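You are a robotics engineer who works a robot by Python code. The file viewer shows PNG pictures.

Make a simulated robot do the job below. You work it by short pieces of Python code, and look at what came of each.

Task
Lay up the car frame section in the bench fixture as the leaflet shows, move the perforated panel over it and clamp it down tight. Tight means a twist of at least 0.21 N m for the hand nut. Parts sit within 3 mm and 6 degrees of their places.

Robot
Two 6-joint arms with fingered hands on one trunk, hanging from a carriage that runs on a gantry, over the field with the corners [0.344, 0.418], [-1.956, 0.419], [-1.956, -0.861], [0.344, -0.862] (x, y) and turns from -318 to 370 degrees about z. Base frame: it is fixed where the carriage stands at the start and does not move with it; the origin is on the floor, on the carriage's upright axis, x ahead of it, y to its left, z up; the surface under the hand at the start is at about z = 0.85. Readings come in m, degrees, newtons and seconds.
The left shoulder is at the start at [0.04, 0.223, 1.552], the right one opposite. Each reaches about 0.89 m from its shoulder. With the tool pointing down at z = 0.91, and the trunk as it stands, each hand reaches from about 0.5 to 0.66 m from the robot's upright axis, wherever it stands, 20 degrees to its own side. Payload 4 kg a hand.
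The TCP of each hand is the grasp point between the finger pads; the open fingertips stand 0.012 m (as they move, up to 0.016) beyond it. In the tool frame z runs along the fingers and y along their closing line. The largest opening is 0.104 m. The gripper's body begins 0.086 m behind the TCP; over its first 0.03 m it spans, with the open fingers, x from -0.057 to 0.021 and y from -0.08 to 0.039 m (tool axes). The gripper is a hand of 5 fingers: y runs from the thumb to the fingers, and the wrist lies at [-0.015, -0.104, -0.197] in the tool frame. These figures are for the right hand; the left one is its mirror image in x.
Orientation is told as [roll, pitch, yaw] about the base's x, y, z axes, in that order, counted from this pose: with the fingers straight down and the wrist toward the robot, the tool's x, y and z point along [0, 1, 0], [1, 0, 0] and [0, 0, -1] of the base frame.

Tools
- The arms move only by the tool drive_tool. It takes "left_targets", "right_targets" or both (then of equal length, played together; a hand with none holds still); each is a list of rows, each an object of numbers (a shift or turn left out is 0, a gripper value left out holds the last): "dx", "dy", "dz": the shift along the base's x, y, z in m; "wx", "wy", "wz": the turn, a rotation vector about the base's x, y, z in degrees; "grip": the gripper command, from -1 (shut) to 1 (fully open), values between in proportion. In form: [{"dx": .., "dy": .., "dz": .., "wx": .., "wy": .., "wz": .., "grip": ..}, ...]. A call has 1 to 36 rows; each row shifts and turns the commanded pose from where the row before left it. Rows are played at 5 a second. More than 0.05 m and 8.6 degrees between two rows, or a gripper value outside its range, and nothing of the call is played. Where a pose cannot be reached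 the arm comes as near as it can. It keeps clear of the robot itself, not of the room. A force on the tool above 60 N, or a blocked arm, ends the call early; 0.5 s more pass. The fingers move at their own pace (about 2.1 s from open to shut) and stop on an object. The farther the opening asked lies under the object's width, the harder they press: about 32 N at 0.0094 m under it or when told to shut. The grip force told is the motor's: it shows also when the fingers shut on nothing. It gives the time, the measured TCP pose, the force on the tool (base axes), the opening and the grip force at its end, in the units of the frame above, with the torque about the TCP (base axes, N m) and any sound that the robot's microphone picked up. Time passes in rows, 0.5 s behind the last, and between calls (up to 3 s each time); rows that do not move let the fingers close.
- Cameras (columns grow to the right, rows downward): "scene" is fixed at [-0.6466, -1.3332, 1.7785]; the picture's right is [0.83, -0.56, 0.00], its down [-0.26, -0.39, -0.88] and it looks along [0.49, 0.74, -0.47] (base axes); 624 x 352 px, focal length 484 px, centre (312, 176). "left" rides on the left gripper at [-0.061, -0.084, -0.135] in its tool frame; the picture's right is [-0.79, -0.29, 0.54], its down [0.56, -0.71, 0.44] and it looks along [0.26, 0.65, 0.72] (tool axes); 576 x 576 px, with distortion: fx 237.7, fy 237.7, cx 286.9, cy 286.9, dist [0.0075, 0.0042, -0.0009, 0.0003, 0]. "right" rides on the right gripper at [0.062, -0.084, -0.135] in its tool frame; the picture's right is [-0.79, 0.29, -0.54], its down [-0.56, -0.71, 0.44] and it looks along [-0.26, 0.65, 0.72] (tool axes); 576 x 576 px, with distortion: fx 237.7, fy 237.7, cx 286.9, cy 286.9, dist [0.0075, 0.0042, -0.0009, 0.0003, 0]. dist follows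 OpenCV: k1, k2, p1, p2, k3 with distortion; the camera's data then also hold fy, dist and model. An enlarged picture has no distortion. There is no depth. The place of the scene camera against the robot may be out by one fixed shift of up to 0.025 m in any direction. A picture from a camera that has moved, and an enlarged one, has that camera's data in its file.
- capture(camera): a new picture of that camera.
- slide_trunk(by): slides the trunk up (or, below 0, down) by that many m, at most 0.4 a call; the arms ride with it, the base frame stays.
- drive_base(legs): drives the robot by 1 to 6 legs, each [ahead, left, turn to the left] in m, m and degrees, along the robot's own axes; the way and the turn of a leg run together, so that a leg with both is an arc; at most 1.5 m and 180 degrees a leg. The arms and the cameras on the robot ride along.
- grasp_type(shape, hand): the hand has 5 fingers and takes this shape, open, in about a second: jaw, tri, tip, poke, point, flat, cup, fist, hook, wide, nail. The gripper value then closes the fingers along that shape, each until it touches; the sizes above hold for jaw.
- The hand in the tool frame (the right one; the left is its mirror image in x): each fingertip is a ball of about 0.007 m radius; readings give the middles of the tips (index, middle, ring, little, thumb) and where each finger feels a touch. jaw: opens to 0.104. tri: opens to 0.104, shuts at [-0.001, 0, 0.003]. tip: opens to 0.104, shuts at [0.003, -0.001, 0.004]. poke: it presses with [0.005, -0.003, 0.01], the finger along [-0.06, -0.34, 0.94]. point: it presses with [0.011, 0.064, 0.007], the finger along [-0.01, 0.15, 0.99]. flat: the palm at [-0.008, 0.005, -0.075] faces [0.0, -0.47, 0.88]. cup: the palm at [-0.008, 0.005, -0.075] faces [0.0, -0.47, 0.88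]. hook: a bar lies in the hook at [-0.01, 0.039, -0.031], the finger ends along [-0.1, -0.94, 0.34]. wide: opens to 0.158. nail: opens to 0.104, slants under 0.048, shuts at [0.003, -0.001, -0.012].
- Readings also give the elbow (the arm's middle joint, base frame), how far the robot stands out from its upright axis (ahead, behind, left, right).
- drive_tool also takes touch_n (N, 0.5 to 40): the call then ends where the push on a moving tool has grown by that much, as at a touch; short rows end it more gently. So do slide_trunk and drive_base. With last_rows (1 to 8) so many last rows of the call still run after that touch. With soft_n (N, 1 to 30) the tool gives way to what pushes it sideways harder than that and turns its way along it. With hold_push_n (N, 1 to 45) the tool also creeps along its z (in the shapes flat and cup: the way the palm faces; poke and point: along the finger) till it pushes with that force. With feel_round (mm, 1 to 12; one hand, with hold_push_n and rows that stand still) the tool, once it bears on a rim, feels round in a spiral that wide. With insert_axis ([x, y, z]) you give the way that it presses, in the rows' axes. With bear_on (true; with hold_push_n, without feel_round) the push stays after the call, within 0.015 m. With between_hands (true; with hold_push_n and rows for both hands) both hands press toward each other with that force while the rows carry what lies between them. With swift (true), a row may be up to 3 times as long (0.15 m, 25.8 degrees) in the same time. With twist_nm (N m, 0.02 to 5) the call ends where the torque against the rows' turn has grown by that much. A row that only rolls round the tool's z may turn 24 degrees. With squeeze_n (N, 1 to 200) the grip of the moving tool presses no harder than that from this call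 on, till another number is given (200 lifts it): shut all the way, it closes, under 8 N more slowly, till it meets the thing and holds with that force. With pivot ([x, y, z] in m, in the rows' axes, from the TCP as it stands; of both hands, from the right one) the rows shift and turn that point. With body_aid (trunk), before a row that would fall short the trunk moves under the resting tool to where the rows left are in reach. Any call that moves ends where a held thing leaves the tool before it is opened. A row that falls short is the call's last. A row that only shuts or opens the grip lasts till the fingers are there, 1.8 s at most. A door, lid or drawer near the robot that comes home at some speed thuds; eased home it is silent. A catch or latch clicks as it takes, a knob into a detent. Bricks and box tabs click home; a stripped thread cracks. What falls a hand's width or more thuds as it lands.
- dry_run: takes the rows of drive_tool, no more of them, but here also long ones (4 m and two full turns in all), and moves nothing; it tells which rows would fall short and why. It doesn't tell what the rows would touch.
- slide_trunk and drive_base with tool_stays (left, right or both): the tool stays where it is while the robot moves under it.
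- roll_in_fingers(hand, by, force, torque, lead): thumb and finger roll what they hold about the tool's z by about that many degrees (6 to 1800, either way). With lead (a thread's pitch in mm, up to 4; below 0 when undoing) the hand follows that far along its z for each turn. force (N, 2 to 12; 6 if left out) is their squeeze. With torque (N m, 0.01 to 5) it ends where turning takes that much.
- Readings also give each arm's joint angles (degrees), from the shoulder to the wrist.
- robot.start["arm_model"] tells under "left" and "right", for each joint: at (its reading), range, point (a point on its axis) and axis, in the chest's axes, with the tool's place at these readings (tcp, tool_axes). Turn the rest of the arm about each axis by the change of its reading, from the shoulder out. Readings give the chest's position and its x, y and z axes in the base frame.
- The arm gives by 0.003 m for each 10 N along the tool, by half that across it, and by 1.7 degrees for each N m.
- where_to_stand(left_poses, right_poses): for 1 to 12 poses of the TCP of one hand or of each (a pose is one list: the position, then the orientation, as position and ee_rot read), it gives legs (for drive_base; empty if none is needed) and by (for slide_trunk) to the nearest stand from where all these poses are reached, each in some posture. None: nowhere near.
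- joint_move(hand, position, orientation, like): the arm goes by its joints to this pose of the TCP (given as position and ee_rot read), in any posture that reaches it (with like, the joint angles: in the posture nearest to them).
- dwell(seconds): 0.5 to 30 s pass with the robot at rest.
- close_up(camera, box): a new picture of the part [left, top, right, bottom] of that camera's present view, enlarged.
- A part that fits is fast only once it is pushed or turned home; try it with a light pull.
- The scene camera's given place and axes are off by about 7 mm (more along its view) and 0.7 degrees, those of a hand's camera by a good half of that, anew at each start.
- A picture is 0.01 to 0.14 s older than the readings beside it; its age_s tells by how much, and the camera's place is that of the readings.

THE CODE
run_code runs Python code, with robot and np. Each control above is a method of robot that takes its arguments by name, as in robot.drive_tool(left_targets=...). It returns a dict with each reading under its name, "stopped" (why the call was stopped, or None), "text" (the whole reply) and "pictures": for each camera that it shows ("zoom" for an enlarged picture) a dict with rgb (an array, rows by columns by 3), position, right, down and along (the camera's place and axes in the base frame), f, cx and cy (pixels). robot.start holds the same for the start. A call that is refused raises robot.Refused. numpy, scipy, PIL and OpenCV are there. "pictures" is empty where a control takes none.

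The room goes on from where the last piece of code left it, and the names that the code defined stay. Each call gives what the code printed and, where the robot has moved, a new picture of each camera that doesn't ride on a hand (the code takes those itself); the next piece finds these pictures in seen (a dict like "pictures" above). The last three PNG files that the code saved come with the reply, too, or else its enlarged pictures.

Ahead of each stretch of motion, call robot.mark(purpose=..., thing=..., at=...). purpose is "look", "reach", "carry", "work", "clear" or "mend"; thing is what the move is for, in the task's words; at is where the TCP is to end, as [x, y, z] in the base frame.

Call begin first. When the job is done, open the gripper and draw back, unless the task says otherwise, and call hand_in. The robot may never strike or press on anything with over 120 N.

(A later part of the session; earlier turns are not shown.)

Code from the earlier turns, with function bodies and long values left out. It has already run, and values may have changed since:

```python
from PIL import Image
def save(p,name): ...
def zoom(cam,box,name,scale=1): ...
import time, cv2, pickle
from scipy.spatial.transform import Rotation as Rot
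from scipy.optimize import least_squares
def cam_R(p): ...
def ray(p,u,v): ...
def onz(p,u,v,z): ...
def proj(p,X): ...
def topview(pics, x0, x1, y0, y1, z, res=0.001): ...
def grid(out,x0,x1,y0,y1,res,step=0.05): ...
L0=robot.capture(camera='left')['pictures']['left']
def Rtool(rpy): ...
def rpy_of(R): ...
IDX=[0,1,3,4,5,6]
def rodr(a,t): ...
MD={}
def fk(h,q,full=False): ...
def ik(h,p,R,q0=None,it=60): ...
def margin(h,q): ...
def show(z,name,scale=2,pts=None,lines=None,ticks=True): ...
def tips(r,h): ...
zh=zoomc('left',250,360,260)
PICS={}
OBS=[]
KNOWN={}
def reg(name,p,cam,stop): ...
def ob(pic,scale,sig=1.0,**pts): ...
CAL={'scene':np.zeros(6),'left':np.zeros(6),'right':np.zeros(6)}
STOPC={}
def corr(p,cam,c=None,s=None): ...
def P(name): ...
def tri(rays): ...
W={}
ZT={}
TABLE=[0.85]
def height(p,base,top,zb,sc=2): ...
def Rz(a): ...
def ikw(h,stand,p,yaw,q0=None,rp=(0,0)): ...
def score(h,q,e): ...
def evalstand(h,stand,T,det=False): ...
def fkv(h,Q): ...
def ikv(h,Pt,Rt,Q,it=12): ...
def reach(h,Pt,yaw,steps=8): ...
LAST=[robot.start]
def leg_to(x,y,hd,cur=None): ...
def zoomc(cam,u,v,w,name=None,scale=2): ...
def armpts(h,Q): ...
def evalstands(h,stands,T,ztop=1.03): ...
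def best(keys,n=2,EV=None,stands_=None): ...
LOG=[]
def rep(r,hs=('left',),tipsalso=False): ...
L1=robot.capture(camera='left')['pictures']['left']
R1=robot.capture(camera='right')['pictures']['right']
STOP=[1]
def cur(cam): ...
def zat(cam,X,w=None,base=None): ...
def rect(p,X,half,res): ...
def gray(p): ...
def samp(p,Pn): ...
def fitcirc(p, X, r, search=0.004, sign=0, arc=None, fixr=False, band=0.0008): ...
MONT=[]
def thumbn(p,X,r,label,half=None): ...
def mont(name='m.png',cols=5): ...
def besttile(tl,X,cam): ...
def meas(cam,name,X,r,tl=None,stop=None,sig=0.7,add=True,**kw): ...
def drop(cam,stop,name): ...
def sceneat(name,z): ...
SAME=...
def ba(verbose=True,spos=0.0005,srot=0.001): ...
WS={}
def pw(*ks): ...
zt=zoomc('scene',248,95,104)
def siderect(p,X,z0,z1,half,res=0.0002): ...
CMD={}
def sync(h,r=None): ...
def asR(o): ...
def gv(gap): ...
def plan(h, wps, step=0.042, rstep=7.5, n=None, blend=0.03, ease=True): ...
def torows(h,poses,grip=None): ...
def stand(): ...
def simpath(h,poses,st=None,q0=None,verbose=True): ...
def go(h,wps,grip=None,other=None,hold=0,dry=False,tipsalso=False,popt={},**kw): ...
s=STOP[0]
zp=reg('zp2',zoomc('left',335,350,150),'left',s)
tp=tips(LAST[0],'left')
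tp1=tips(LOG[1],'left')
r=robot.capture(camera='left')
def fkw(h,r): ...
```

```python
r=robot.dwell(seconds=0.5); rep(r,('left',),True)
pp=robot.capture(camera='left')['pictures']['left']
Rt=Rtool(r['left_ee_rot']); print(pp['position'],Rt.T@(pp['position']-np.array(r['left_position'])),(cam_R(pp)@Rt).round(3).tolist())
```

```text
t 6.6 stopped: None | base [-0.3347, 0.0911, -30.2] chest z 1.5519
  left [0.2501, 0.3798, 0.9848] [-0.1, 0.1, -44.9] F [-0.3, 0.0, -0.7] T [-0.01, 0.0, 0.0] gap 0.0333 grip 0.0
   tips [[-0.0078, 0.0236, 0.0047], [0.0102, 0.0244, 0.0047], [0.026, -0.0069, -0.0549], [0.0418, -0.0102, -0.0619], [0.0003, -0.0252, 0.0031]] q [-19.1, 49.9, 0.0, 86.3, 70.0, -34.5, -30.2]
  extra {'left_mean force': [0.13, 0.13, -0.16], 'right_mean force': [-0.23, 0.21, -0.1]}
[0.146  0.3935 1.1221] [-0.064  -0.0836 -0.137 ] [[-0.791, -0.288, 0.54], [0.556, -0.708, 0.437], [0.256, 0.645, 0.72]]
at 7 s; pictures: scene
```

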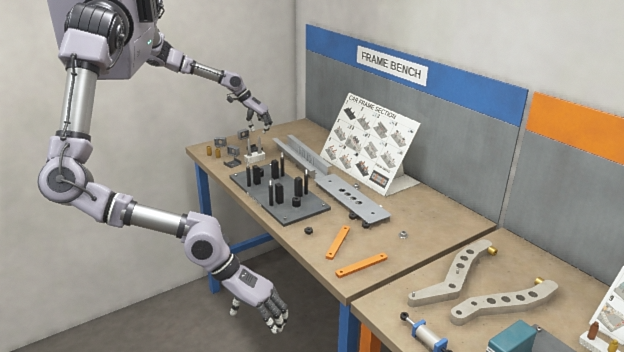

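```python
pr=robot.capture(camera='right')['pictures']['right']
Rt=Rtool(r['right_ee_rot']); print(Rt.T@(pr['position']-np.array(r['right_position'])),(cam_R(pr)@Rt).round(3).tolist())
print('right meas-cmd',np.array(r['right_position'])-CMD['right'][0])
# palm rigid in the picture?
a=cv2.cvtColor(np.asarray(L1['rgb']).astype(np.uint8),cv2.COLOR_RGB2GRAY); b=cv2.cvtColor(np.asarray(pp['rgb']).astype(np.uint8),cv2.COLOR_RGB2GRAY)
im=np.dstack([a,b,b])[200:500,0:350]; Image.fromarray(im).resize((1050,900),Image.BICUBIC).save('a.png')
```

```text
[ 0.0608 -0.0824 -0.1367] [[-0.79, 0.287, -0.542], [-0.557, -0.707, 0.437], [-0.258, 0.647, 0.718]]
right meas-cmd [ 0.0026 -0.0022 -0.0002]
at 7 s; pictures: a.png
```

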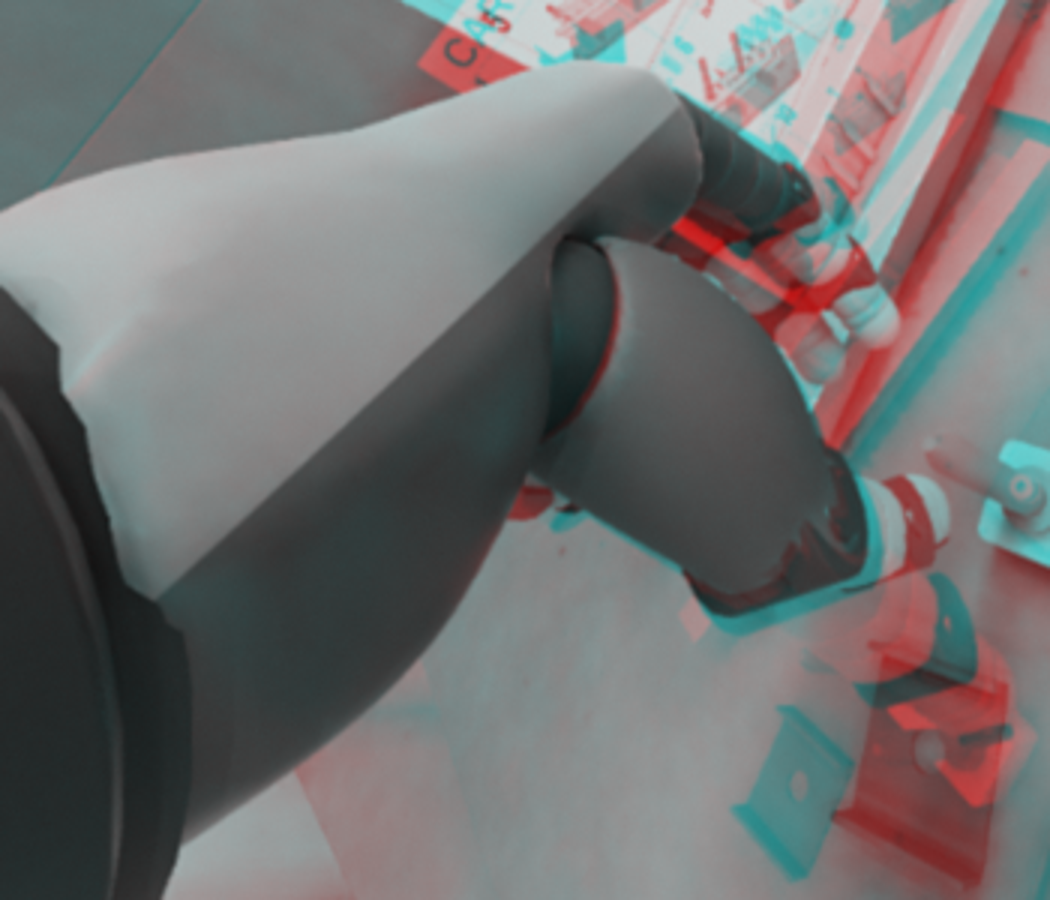

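```python
NOM={}
for h,pp_,rr in [('left',L0,robot.start),('right',R1,LOG[1])]:
    Rt=Rtool(rr[h+'_ee_rot']); U,_,Vt=np.linalg.svd(cam_R(pp_)@Rt); NOM[h]=(Rt.T@(pp_['position']-np.array(rr[h+'_position'])),U@Vt)
def toolpic(p,h):
    q={k:v for k,v in p.items() if k!='_g'}; q['position']=NOM[h][0]; q['right'],q['down'],q['along']=NOM[h][1]; return q
def toolpose(p,h,stop=None):
    # tool pose from the (stop-corrected) camera pose
    q=corr(p,h,np.zeros(6),STOPC.get((h,stop))); R=cam_R(q).T@NOM[h][1]; return q['position']-R@NOM[h][0],R
def fitball(p,X,r,arc,band=0.0012):
    # silhouette of a ball; arc in picture angles (0=right, 90=down)
    o=np.asarray(p['position']); X=np.array(X,float); d=X-o; dist=np.linalg.norm(d); d/=dist
    e1=np.asarray(p['right'])-d*np.dot(d,p['right']); e1/=np.linalg.norm(e1); e2=np.cross(d,e1)
    an=np.radians(np.arange(arc[0],arc[1],3.)); D=np.cos(an)[:,None]*e1+np.sin(an)[:,None]*e2
    for it in range(3):
        rr=r+np.linspace(-band,band,61); Pn=X+D[:,None]*rr[None,:,None]
        e=np.linalg.norm(samp(p,Pn+D[:,None]*0.00012)-samp(p,Pn-D[:,None]*0.00012),axis=-1); E=Pn[np.arange(len(an)),e.argmax(1)]
        s=least_squares(lambda x:(np.linalg.norm(E-X-x[0]*e1-x[1]*e2,axis=1)-x[2])/0.0001,[0,0,r],loss='cauchy',x_scale=1e-3); X=X+s.x[0]*e1+s.x[1]*e2; r=s.x[2]
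    return X,r,E
tp=np.array(LAST[0]['left_fingertips']); reg('zp2t',toolpic(zp,'left'),'left','tool'); p=P('zp2t')
for i in (0,1): KNOWN['t2l%d'%i]=(tp[i],0.0003)
STOPC.pop(('left','tool'),None); p=P('zp2t'); pts=[]
for i,uv in ((0,(241,250)),(1,(107,346))):
    o,d=ray(p,uv[0]/2,uv[1]/2); X=o+d*np.linalg.norm(tp[i]-o); X,rr_,E=fitball(p,X,0.007,(-25,135)); pts+=list(E[::3])+[X]; print(i,rr_,proj(p,X)*2,X-tp[i])
show(p,'a.png',2,pts=np.array(pts))
reg('zht',toolpic(zh,'left'),'left','tool'); p=P('zht'); tp0=np.array(robot.start['left_fingertips']); pts=[]
for i,uv,arc in ((0,(715,201),(-30,110)),(1,(632,259),(-20,120))):
    o,d=ray(p,uv[0]/2,uv[1]/2); X=o+d*np.linalg.norm(tp0[i]-o); X,rr_,E=fitball(p,X,0.007,arc); pts+=list(E[::3])+[X]; print(i,rr_,proj(p,X)*2,X-tp0[i])
```

```text
0 0.006688262557079083 [[240.2132 249.4261]] [ 0.0021 -0.0008 -0.0001]
1 0.0068408269305964275 [[103.8399 343.3524]] [ 0.0019 -0.0015  0.0002]
0 0.006653252217653549 [[716.1071 201.1051]] [ 0.0022 -0.0012  0.0005]
1 0.006740386189533278 [[635.1608 260.8599]] [ 0.0022 -0.002   0.001 ]
at 7 s; pictures: a.png
```

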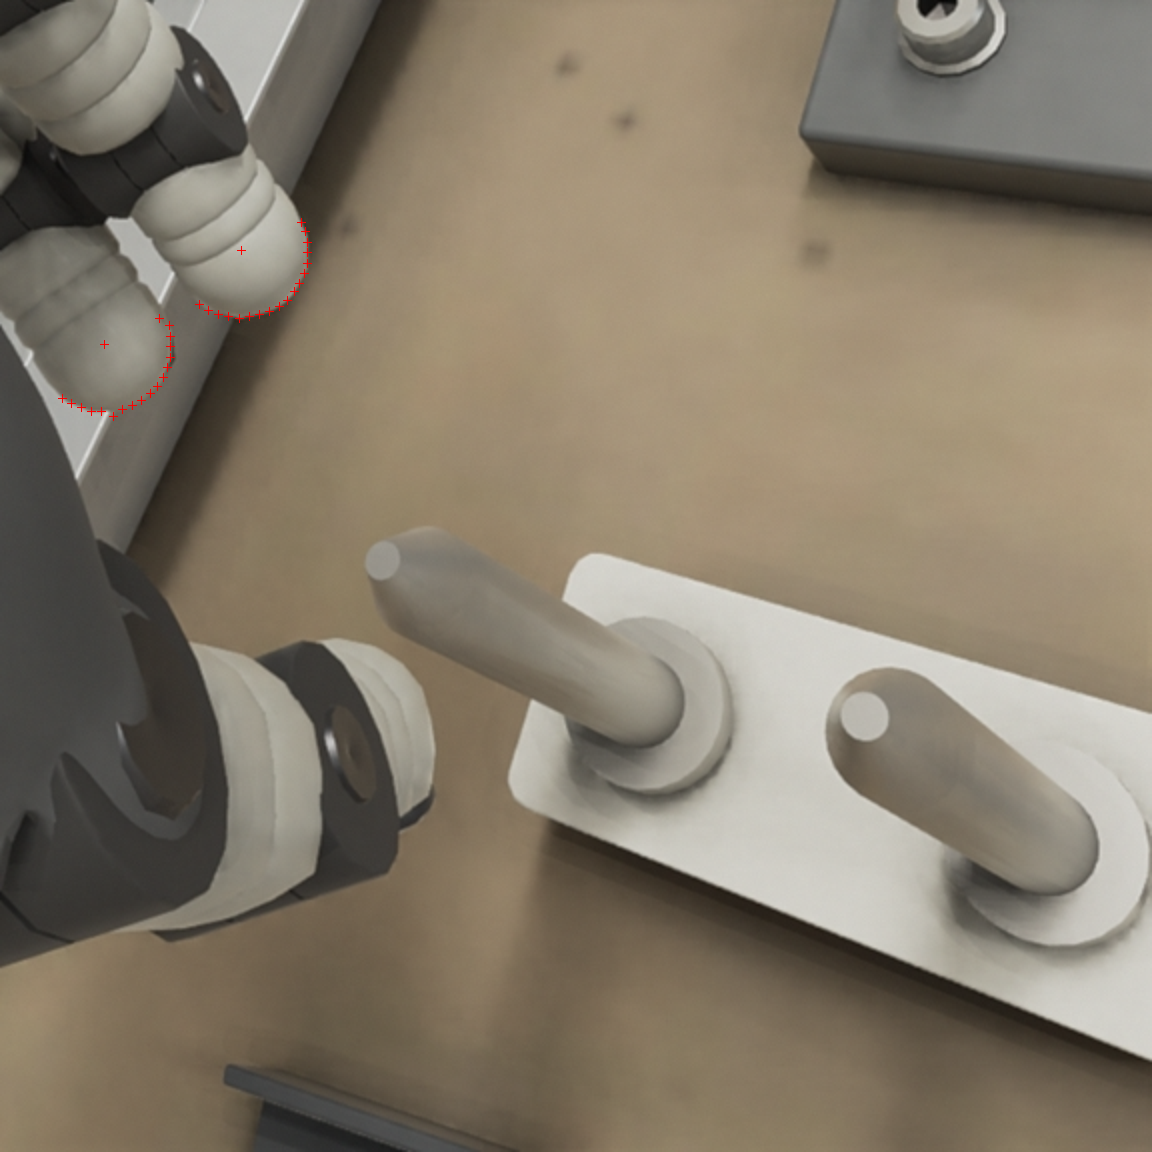

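```python
def ba(verbose=True,spos=0.0013,srot=0.002):
    cnt={}
    for o in OBS: cnt.setdefault(o[1],set()).add((PICS[o[0]]['cam'],PICS[o[0]]['stop'] if PICS[o[0]]['cam']!='scene' else 0))
    names=[n for n in cnt if len(cnt[n])>=2 or n in KNOWN or n in ZT]
    grp={n:g for g in SAME for n in g}
    single=[n for n in cnt if n not in names and n in grp and any(m in names for m in grp[n])]
    obs=[o for o in OBS if o[1] in names+single]
    stops=sorted({(PICS[o[0]]['cam'],PICS[o[0]]['stop']) for o in obs if PICS[o[0]]['cam']!='scene' and PICS[o[0]]['stop']!='tool'},key=str)
    X0={}
    for n in names+single:
        oo=[o for o in obs if o[1]==n]
        if n in KNOWN: X0[n]=KNOWN[n][0]
        elif len(cnt[n])>=2: X0[n]=tri([ray(P(o[0]),o[2],o[3]) for o in oo])
        elif n in ZT: X0[n]=onz(P(oo[0][0]),oo[0][2],oo[0][3],TABLE[0]+ZT[n])
        else: X0[n]=onz(P(oo[0][0]),oo[0][2],oo[0][3],np.mean([X0[m][2] for m in grp[n] if m in names]))
    names=names+single
    ni={n:i for i,n in enumerate(names)}; cams=['scene','left','right']
    key=lambda pn:(PICS[pn]['cam'],PICS[pn]['stop'])
    xy=[];Rn=[];Pn=[];ci=[];si=[];pi=[];sg=[]
    for o in obs:
        p=PICS[o[0]]['p']; U,_,Vt=np.linalg.svd(cam_R(p)); R=U@Vt
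        q=dict(p); q['right'],q['down'],q['along']=np.eye(3); d=ray(q,o[2],o[3])[1]
        xy.append(d[:2]/d[2]);Rn.append(R);Pn.append(p['position']);ci.append(cams.index(PICS[o[0]]['cam']));si.append(stops.index(key(o[0])) if key(o[0]) in stops else -1);pi.append(ni[o[1]]);sg.append(o[4]/p['f'])
    xy,Rn,Pn,ci,si,pi,sg=map(np.array,(xy,Rn,Pn,ci,si,pi,sg))
    x0=np.r_[np.concatenate([CAL[c] for c in cams]),TABLE[0],np.ravel([STOPC.get(s,np.zeros(6)) for s in stops]),np.ravel([X0[n] for n in names])]
    n0=19+6*len(stops)
    kn=[n for n in names if n in KNOWN]; zt=[n for n in names if n in ZT]
    pairs=[(ni[a],ni[b]) for g in SAME for a,b in zip([m for m in g if m in ni][:-1],[m for m in g if m in ni][1:])]
    def rep_(x):
        X=x[n0:].reshape(-1,3); C=x[:18].reshape(3,6); S=np.r_[x[19:n0].reshape(-1,6),np.zeros((1,6))]
        pos=Pn+np.einsum('nji,nj->ni',Rn,C[ci,:3])+S[si,:3]
        R=Rot.from_rotvec(C[:,3:]).as_matrix().transpose(0,2,1)[ci]@Rn@Rot.from_rotvec(S[:,3:]).as_matrix().transpose(0,2,1)[si]
        c=np.einsum('nij,nj->ni',R,X[pi]-pos); return (c[:,:2]/c[:,2:]-xy)/sg[:,None]
    def res(x):
        X=x[n0:].reshape(-1,3); e=rep_(x).ravel(); e=np.sign(e)*np.sqrt(8*(np.sqrt(1+e*e/4)-1)); r=[e,x[0:3]/0.017,x[3:6]/0.012]
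        for k in (6,12): r+=[x[k:k+3]/0.003,x[k+3:k+6]/0.007]
        r.append([(x[18]-0.85)/0.02]); r.append((x[19:n0].reshape(-1,6)/np.array([spos]*3+[srot]*3)).ravel())
        for n in kn: r.append((X[ni[n]]-KNOWN[n][0])/KNOWN[n][1])
        r.append([(X[ni[n],2]-x[18]-ZT[n])/0.0003 for n in zt]); r.append([(X[a,2]-X[b,2])/0.0001 for a,b in pairs])
        r.append([(np.linalg.norm(X[ni[a]]-X[ni[b]])-d)/0.00015 for a,b,d in DIST if a in ni and b in ni])
        return np.concatenate(r)
    sol=least_squares(res,x0,x_scale=0.001,max_nfev=40); x=sol.x
    for i,c in enumerate(cams): CAL[c]=x[6*i:6*i+6].copy()
    TABLE[0]=x[18]
    for k,s in enumerate(stops): STOPC[s]=x[19+6*k:25+6*k].copy()
    sd=np.sqrt(np.diag(np.linalg.inv(sol.jac.T@sol.jac)))
    for n in names: W[n]=x[n0:].reshape(-1,3)[ni[n]].copy(); WS[n]=sd[n0:].reshape(-1,3)[ni[n]]
    if verbose:
        for i,c in enumerate(cams): print(c,'mm',(CAL[c][:3]*1e3).round(2),'deg',np.degrees(CAL[c][3:]).round(3),'sd',(sd[6*i:6*i+3]*1e3).round(1))
        print('table %.4f +- %.4f cost %.1f n %d'%(TABLE[0],sd[18],sol.cost,len(obs)))
        for o,e in zip(obs,rep_(x)):
            if np.abs(e).max()>2.5: print('  big',o[0],o[1],e)
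DIST=[('bossL','bossR',0.27),('stNL','stFL',0.15),('stNR','stFR',0.15),('stFL','stFR',0.17),('stNL','stNR',0.17),('b1F','b1N',0.15),('b2F','b2N',0.15),('pnL','pnR',0.27)]
ob('zp2t',2,1.0,t2l0=(240.7,249.9),t2l1=(104.3,343.9))
for i in (0,1): KNOWN['t0h%d'%i]=(tp0[i],0.0004)
ob('zht',2,1.0,t0h0=(716.6,201.6),t0h1=(635.7,261.4))
for k in KNOWN:
    if k[:3] in('t2s','t1s'): KNOWN[k]=(KNOWN[k][0],0.0015)
    if k[:3] in('t0l','t0r'): KNOWN[k]=(KNOWN[k][0],0.002)
ba(); pw('pinA','pinB','bossL','bossR','stNL','stFL','stFR','stNR')
for k,v in STOPC.items(): print(k,(v[:3]*1e3).round(1),np.degrees(v[3:]).round(2))
tpos,tR=toolpose(zp,'left',s); print('tool',tpos,rpy_of(tR),'cmd',CMD['left'][0],'read',LAST[0]['left_position'])
```

```text
scene mm [ 1.14 -9.55 24.46] deg [-0.286  0.515 -0.16 ] sd [4.5 3.2 2.3]
left mm [-1.46 -0.8  -0.35] deg [0.334 0.19  0.049] sd [0.5 0.5 1.1]
right mm [-0.17  0.18 -1.37] deg [-0.367  0.174  0.327] sd [2.2 2.2 2.1]
table 0.8518 +- 0.0009 cost 12.6 n 89
pinA     [0.2484 0.3776 0.9562] [0.8 0.8 0.9]
pinB     [0.1985 0.3774 0.9562] [0.8 0.8 0.9]
bossL    [0.1586 0.2124 0.8939] [0.8 0.8 0.8]
bossR    [ 0.1589 -0.0575  0.8939] [1.1 0.8 0.8]
stNL     [0.0838 0.1623 0.9683] [0.8 0.9 0.8]
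stFL     [0.2338 0.1624 0.9683] [0.8 0.8 0.8]
stFR     [ 0.234  -0.0076  0.9683] [1.  0.8 0.8]
stNR     [ 0.084  -0.0077  0.9683] [1.  0.9 0.8]
('left', 0) [-0.6 -0.1  0.6] [-0.    0.01 -0.01]
('left', 1) [ 0.  -0.1 -0.1] [-0.04  0.07  0.02]
('right', 1) [-0.1  0.2  0.2] [ 0.    0.01 -0.04]
('left', 't2') [0.1 0.3 0. ] [ 0.01 -0.01  0.01]
('left', 2) [ 0.6  0.3 -1.1] [ 0.01 -0.05 -0.01]
tool [0.249  0.3775 0.9854] [ -0.3296   0.0941 -44.8789] cmd [0.2495 0.3783 0.985 ] read [0.2501, 0.3798, 0.9848]
at 7 s; pictures: none, as the robot has not moved
```

```python
CMD['left'][0]=tpos.copy()
robot.mark(purpose='reach',thing='locating pin',at=[0.247,0.3776,0.926])
poses=plan('left',[([0.247,0.3776,0.965],None),([0.247,0.3776,0.926],None)],step=0.03)
rows=torows('left',poses)+[dict(grip=-1)]
r=robot.drive_tool(left_targets=rows,squeeze_n=15); rep(r,('left',),True); CMD['left']=[poses[-1][0],poses[-1][1]]; STOP[0]+=1
print(r['text'])
zoomc('left',335,350,150,'a.png'); zoomc('scene',255,145,104,'b.png');
```

```text
t 10.4 stopped: None | base [-0.3347, 0.0911, -30.2] chest z 1.5519
  left [0.2477, 0.3791, 0.926] [-0.2, 0.1, -44.9] F [0.0, 0.1, 0.1] T [-0.03, 0.03, -0.03] gap 0.002 grip 11.4
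   tips [[-0.0063, 0.0062, 0.0036], [0.0101, 0.0089, 0.0049], [0.0265, -0.0064, -0.0638], [0.042, -0.0086, -0.0687], [0.0009, -0.0103, 0.003]] q [-10.7, 41.5, 0.0, 72.5, 73.2, -36.2, -45.5]
  extra {'left_touch': [[-0.0012, 0.0034, 0.005], [0.0067, 0.0045, 0.0034], None, None, [0.0017, -0.0059, 0.0037]], "left joints allow a turn about the tool's z of": [50.0, -180.0]}
time_s: 10.4
left_position: [0.2477, 0.3791, 0.926]
left_ee_rot: [-0.2, 0.1, -44.9]
left_force: [0.0, 0.1, 0.1]
left_wrist_torque: [-0.03, 0.03, -0.03]
left_finger_gap: 0.002
left_grip_force: 11.4
left_shape: tri
left_fingertips: [[-0.0063, 0.0062, 0.0036], [0.0101, 0.0089, 0.0049], [0.0265, -0.0064, -0.0638], [0.042, -0.0086, -0.0687], [0.0009, -0.0103, 0.003]]
left_touch: [[-0.0012, 0.0034, 0.005], [0.0067, 0.0045, 0.0034], -, -, [0.0017, -0.0059, 0.0037]]
left_joint angles: [-10.7, 41.5, 0.0, 72.5, 73.2, -36.2, -45.5]
left_elbow: [-0.0903, 0.4714, 1.2934]
right_position: [-0.2675, -0.5623, 0.9749]
right_ee_rot: [0.0, 0.0, -44.8]
right_force: [0.3, -0.8, 0.4]
right_wrist_torque: [0.02, 0.01, 0.01]
right_finger_gap: 0.1038
right_grip_force: 0.0
right_shape: jaw
right_fingertips: [[0.0116, 0.0576, 0.003], [-0.0103, 0.0585, 0.0041], [-0.0309, 0.0583, -0.0004], [-0.0556, 0.0546, -0.018], [0.0001, -0.0589, 0.0016]]
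right_joint angles: [-16.0, 37.0, 0.0, 86.9, 24.3, -35.9, 21.1]
right_elbow: [-0.5563, -0.279, 1.2789]
left joints allow a turn about the tool's z of: [50.0, -180.0]
trunk travel left (down, up): [-0.725, 0.075]
robot x, y, heading: [-0.3347, 0.0911, -30.2]
stands out: [0.459, 0.094, 0.635, 0.607]
chest position: [-0.335, 0.0914, 1.5519]
chest axes: [[0.8649, -0.502, 0.0], [0.502, 0.8649, -0.0001], [0.0, 0.0, 1.0]]
at 10 s; pictures: scene, a.png, b.png
```

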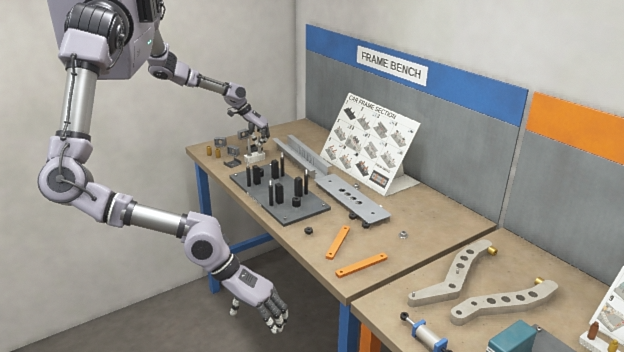

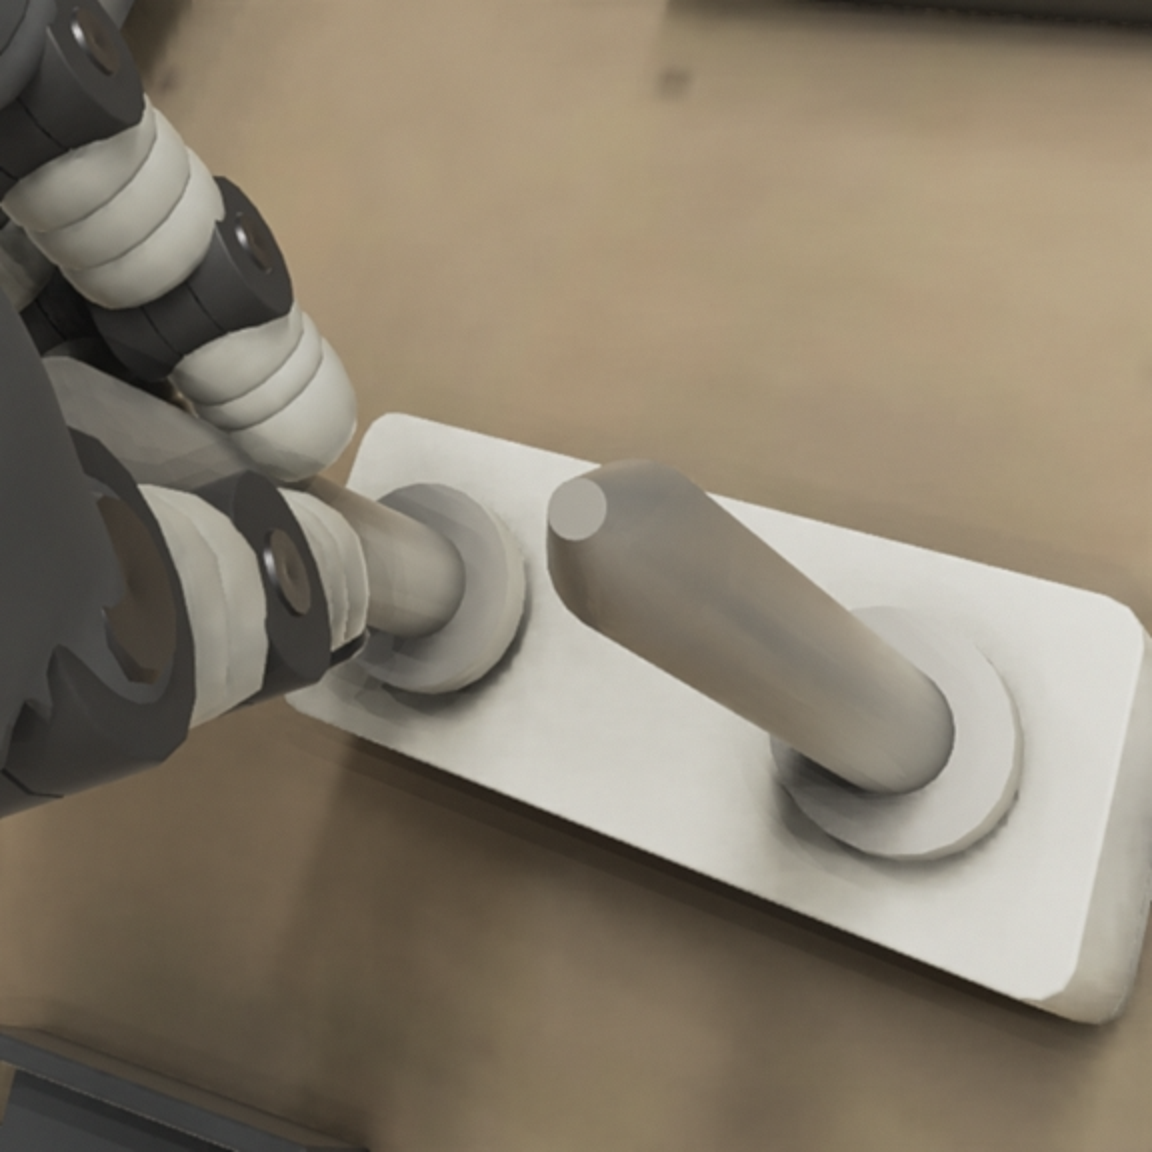

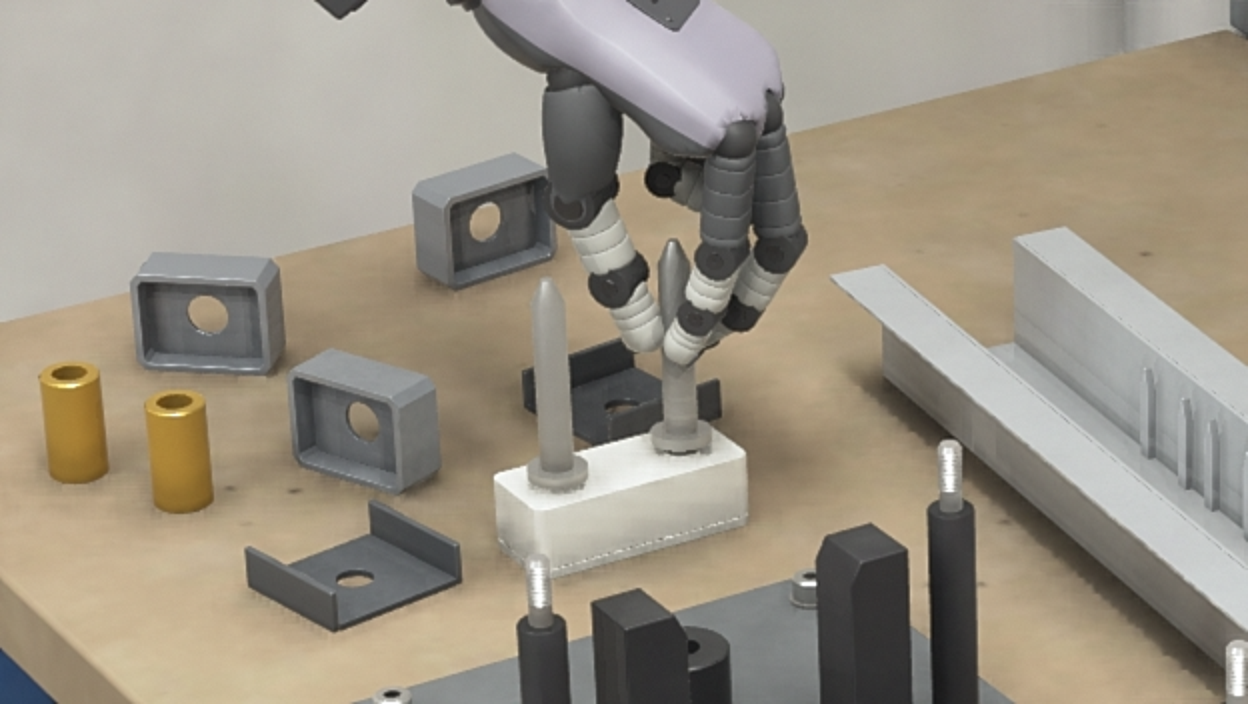

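```python
def circum(T):
    T=np.array(T)[[0,1,4]][:,:2]; A=2*(T[1:]-T[0]); b=(T[1:]**2).sum(1)-(T[0]**2).sum(); c=np.linalg.solve(A,b); return c,np.linalg.norm(T[0]-c)
c,rr_=circum(LAST[0]['left_fingertips']); print(c,rr_)
yaw=-58; tgt=W['bossR']-Rtool([0,0,yaw])@np.r_[c,0]; tgt[2]=0.978
p0=CMD['left'][0]
wp=[([p0[0],p0[1],0.97],CMD['left'][1]),([p0[0],p0[1]-0.01,1.045],None),([tgt[0],tgt[1]+0.02,1.04],None),(tgt,yaw)]
go('left',wp,dry=True)
robot.mark(purpose='carry',thing='locating pin',at=tgt.tolist())
r=go('left',wp,tipsalso=True)
zoomc('left',360,360,150,'a.png'); zoomc('scene',297,185,104,'b.png');
```

```text
[0.0031 0.0005] 0.01098194704531428
sim left: margin 8.1 sv 61 err 0.0 ymax 0.627 dq 10 q [  6. -15.  84.   4. -57. -32.]
16 rows; left hand would fall short: row 14, 15, 16 (row 14: the arm would meet the robot's body; short by 0.025 m and 1.0 degrees; another posture of the arm reaches the last pose; with body_aid the robot looks for a place from which the rows are in reach)
left fingertips at the last pose, as now bent (base frame): [[0.155, -0.065, 0.973], [0.17, -0.059, 0.973], [0.176, -0.037, 1.041], [0.187, -0.027, 1.046], [0.151, -0.048, 0.974]]
t 13.7 stopped: None | base [-0.3347, 0.0911, -30.2] chest z 1.5519
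  left [0.1632, -0.014, 1.038] [-0.1, -0.2, -55.8] F [-0.2, 0.7, -0.9] T [0.03, -0.02, -0.02] gap 0.0033 grip 14.5
   tips [[-0.0063, 0.0033, 0.0025], [0.01, 0.0098, 0.0032], [0.0265, -0.004, -0.0663], [0.0426, -0.0059, -0.0696], [0.0, -0.0083, 0.0014]] q [2.5, -11.6, 0.0, 100.2, 5.6, -69.6, -29.0]
  extra {'left_touch': [[-0.0016, 0.0021, 0.0029], [0.0079, 0.0057, 0.0024], None, None, [0.0021, -0.0042, 0.0034]], 'left hand out of reach, approached as far as the arm can': "row 14 (row 14: the arm would meet the robot's body; short by 0.027 m and 1.0 degrees)", "left joints allow a turn about the tool's z of": [100.0, 0.0]}
  meas-cmd mm [ 7.1 44.8 60. ]
at 14 s; pictures: scene, a.png, b.png
```

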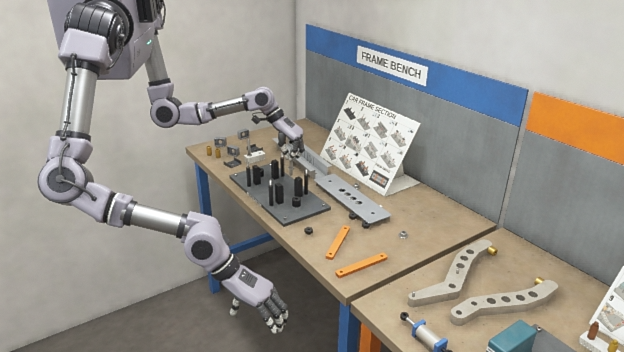

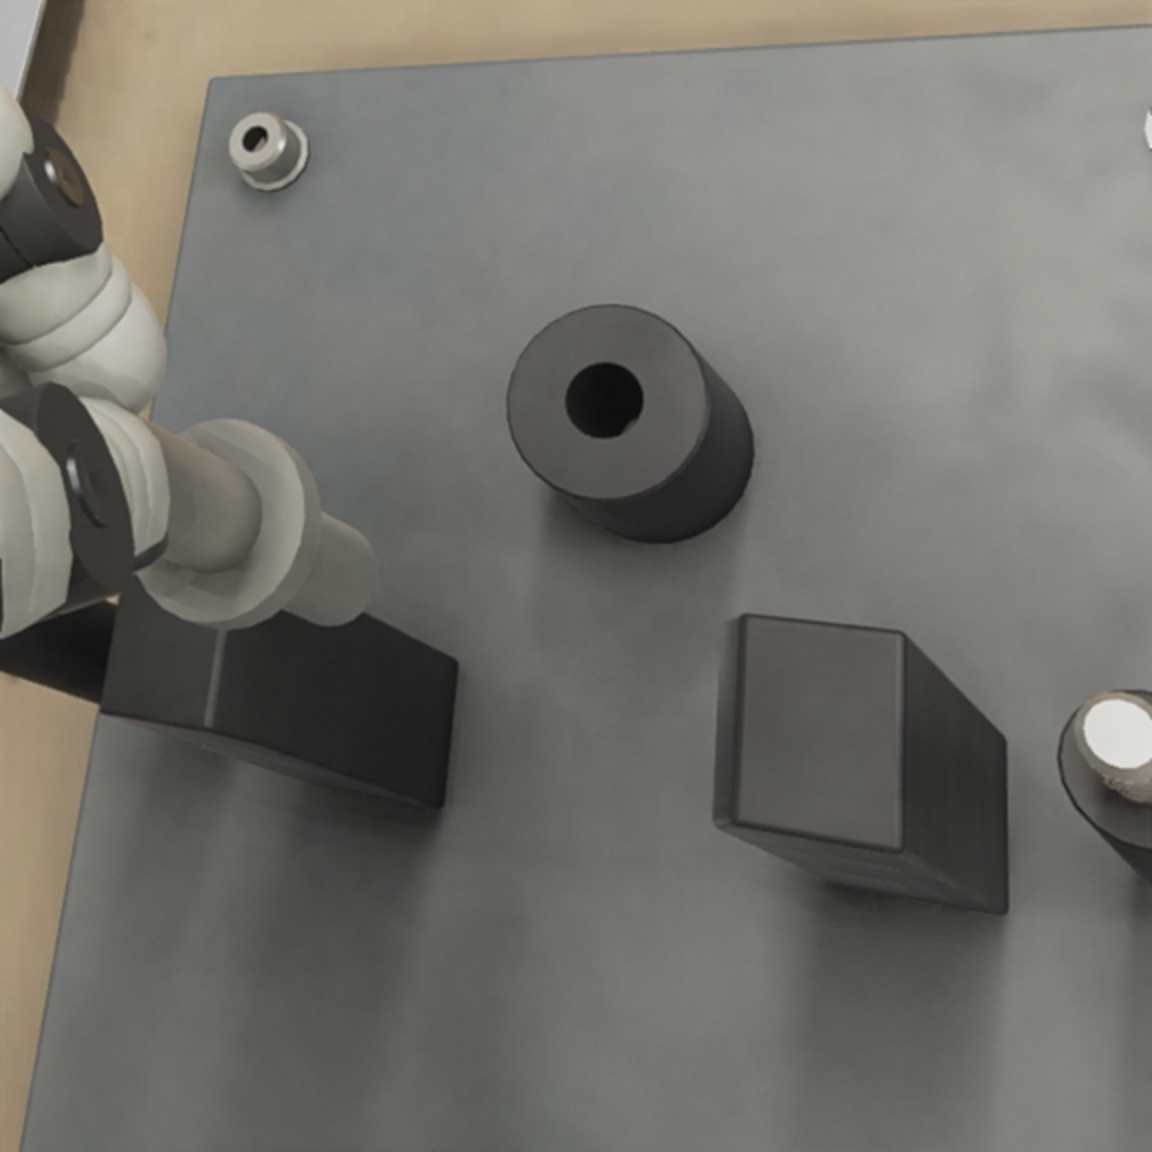

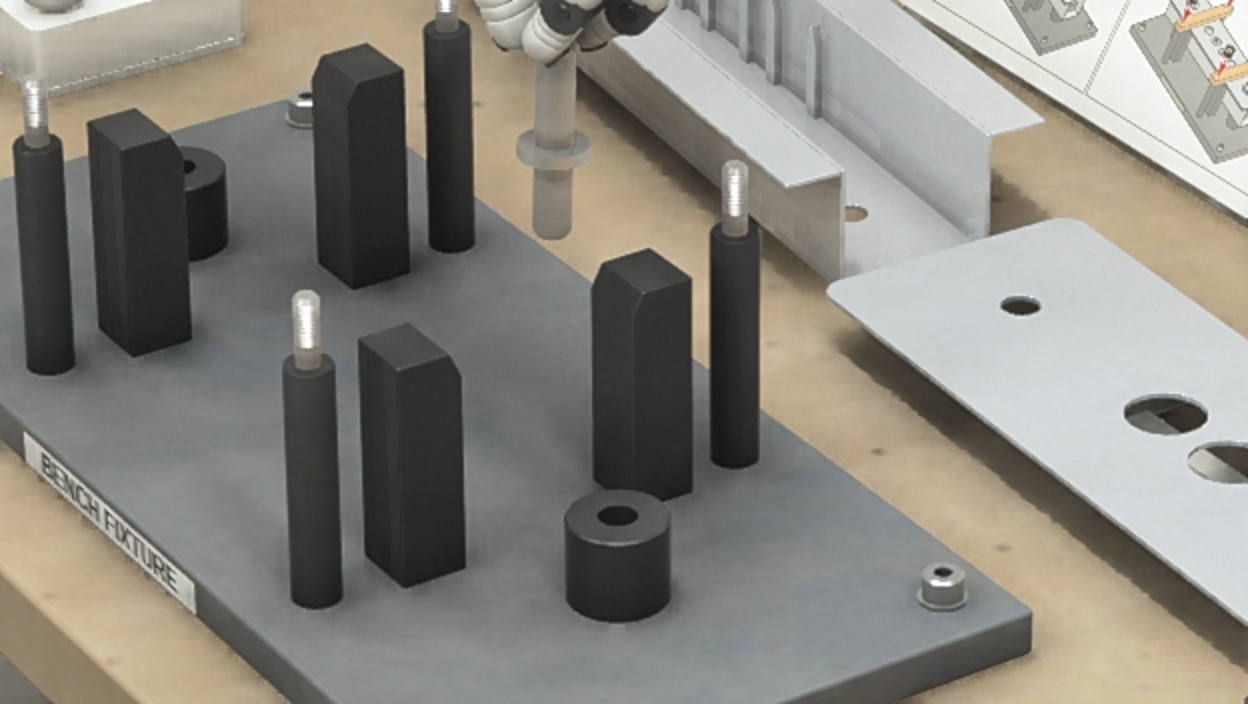

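```python
for h in MD: MD[h]['rng']=MD[h]['rng'].copy(); MD[h]['rng'][1,0]=-11
LT={'pinB':([.199,.378,.93],[-45,-20,-70]),'bossL':([.159,.212,.94],[-45]),'bossR':([.159,-.057,.94],[-60,-75]),
 'ch':([.385,.262,.893],[-5]),'chP':([.159,.078,.937],[0]),'U1':([.125,.394,.862],[12]),'U2':([.272,.47,.862],[-82]),
 'UL':([.159,.212,.905],[-90]),'UR':([.159,-.057,.905],[-90])}
stands=np.array([(x,y,hd,cz) for hd in (-50,-40,-30,-20) for x in np.arange(-0.42,-0.2,0.025) for y in np.arange(-0.16,0.22,0.025) for cz in (1.50,1.552)])
t=time.time(); EV=evalstands('left',stands,LT); print(len(stands),time.time()-t)
best(['pinB','bossL','bossR','ch','chP'],6); best(['pinB','bossL','bossR','ch','chP','U1','UR'],4); best(['pinB','bossL','bossR'],3); best(['ch','chP'],3)
```

```text
1152 14.604247570037842
['pinB', 'bossL', 'bossR', 'ch', 'chP']
  7.5 [ -0.32  -0.06 -20.     1.5 ] pinB:14 bossL:17 bossR:7 ch:8 chP:7 UL:26 UR:10
  7.3 [ -0.295  -0.035 -30.      1.552] pinB:7 bossL:9 bossR:13 ch:10 chP:11 UL:14 UR:15
  6.9 [ -0.245  -0.11  -20.      1.552] pinB:6 bossL:7 bossR:12 ch:9 chP:12 UL:19 UR:13
  6.6 [ -0.245  -0.085 -20.      1.552] pinB:14 bossL:16 bossR:6 ch:14 chP:7 UL:22 UR:9
  5.5 [ -0.295  -0.01  -30.      1.552] pinB:5 bossL:19 bossR:9 ch:13 chP:6 UL:20 UR:12
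  5.2 [ -0.295  -0.06  -20.      1.5  ] pinB:8 bossL:9 bossR:5 ch:21 chP:5 UL:20 UR:8
['pinB', 'bossL', 'bossR', 'ch', 'chP', 'U1', 'UR']
  2.4 [ -0.345   0.215 -50.      1.552] pinB:2 bossL:26 bossR:8 ch:23 chP:2 U1:9 UL:30 UR:12
  2.3 [ -0.37    0.215 -50.      1.552] pinB:2 bossL:29 bossR:11 ch:10 chP:5 U1:11 UL:32 UR:14
  0.9 [ -0.32    0.04  -30.      1.552] pinB:8 bossL:27 bossR:3 ch:8 chP:0 U1:3 UL:33 UR:7
  0.3 [ -0.345   0.14  -40.      1.552] pinB:1 bossL:27 bossR:5 ch:14 chP:0 U1:9 UL:33 UR:8
['pinB', 'bossL', 'bossR']
  15.5 [ -0.395  -0.085 -20.      1.5  ] pinB:17 bossL:31 bossR:15 chP:16 UL:19 UR:16
  15.5 [ -0.42   -0.085 -20.      1.5  ] pinB:15 bossL:35 bossR:16 chP:17 UL:8 UR:16
  15.1 [ -0.395  -0.11  -20.      1.5  ] pinB:15 bossL:27 bossR:18 chP:20 UL:14 UR:19
['ch', 'chP']
  18.5 [ -0.345   0.015 -40.      1.5  ] bossR:21 ch:20 chP:18 UR:23
  18.2 [ -0.395   0.115 -50.      1.5  ] bossR:24 ch:18 chP:20 UR:26
  17.3 [ -0.37   0.04 -40.     1.5 ] bossR:20 ch:17 chP:17 UR:22
at 14 s; pictures: none, as the robot has not moved
```

```python
def go(h,wps,grip=None,other=None,hold=0,dry=False,tipsalso=False,popt={},extra=None,check=True,**kw):
    poses=plan(h,wps,**popt); args={}
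    if other:
        oh,ow,og=other; n=max(len(poses),len(plan(oh,ow))); poses=plan(h,wps,**{**popt,'n':n}); op=plan(oh,ow,n=n); op+= [op[-1]]*hold
        args[oh+'_targets']=torows(oh,op,og)
    poses+=[poses[-1]]*hold
    args[h+'_targets']=torows(h,poses,grip)+(extra or [])
    if check or dry:
        simpath(h,poses); txt=robot.dry_run(**args)['text']
        if dry: print(len(poses),'rows;',txt[:400]); return
        if 'every row is in reach' not in txt: raise RuntimeError(txt[:400])
    r=robot.drive_tool(**args,**kw); rep(r,(h,),tipsalso); STOP[0]+=1
    CMD[h]=[poses[-1][0].copy(),poses[-1][1]]
    if other: CMD[oh]=[op[-1][0].copy(),op[-1][1]]
    if r['stopped'] or any(k in kw for k in('hold_push_n','soft_n')) or any('out of reach' in k for k in r): syncfk(h)
    else: print('  fk-cmd mm',((fkw(h,r)[0]-CMD[h][0])*1e3).round(1))
    return r
def fkw(h,r):
    q=np.array(r[h+'_joint angles'])[IDX]; p,R=fk(h,q); a=r['chest axes']; Rc=Rz(np.degrees(np.arctan2(a[0][1],a[0][0])))
    return Rc@p+np.array(r['chest position']),Rc@R
def syncfk(h):
    r=LAST[0]; p,R=fkw(h,r); CMD[h]=[(p*2+np.array(r[h+'_position']))/3,Rtool((rpy_of(R)+np.array(r[h+'_ee_rot']))/2)]
def drive(x,y,hd,**kw):
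    r=robot.drive_base(legs=[leg_to(x,y,hd)],**kw); rep(r,('left','right')); STOP[0]+=1
    syncfk('left'); syncfk('right'); return r
robot.mark(purpose='carry',thing='locating pin',at=[0.163,-0.014,1.038])
r=drive(-0.305,-0.015,-30.2,tool_stays='left'); print(r['left_fingertips'],r.get('left_touch'),circum(r['left_fingertips']),CMD['left'][0],rpy_of(CMD['left'][1]))
zoomc('left',360,360,150,'a.png'); zoomc('scene',283,155,104,'b.png');
```

```text
t 16.7 stopped: None | base [-0.31, -0.0176, -29.9] chest z 1.5512
  left [0.1637, -0.0134, 1.0382] [-0.1, -0.2, -55.7] F [0.6, 0.1, -0.6] T [-0.05, 0.01, -0.01] gap 0.0023 grip 14.9
  right [-0.2371, -0.669, 0.9765] [0.0, 0.0, -44.8] F [-0.4, 0.7, -1.0] T [-0.01, -0.01, -0.03] gap 0.1038 grip 0.1
  extra {'left_touch': [[-0.0013, 0.002, 0.0024], [0.0085, 0.0068, 0.0033], None, None, [0.0016, -0.0043, 0.0033]]}
[[-0.0063, 0.0033, 0.0025], [0.01, 0.0098, 0.0032], [0.0265, -0.004, -0.0663], [0.0426, -0.0059, -0.0696], [0.0, -0.0083, 0.0014]] [[-0.0013, 0.002, 0.0024], [0.0085, 0.0068, 0.0033], None, None, [0.0016, -0.0043, 0.0033]] (array([0.0039, 0.0013]), np.float64(0.010411873848336226)) [ 0.1631 -0.0131  1.0372] [ -0.0902  -0.1208 -55.724 ]
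at 17 s; pictures: scene, a.png, b.png
```

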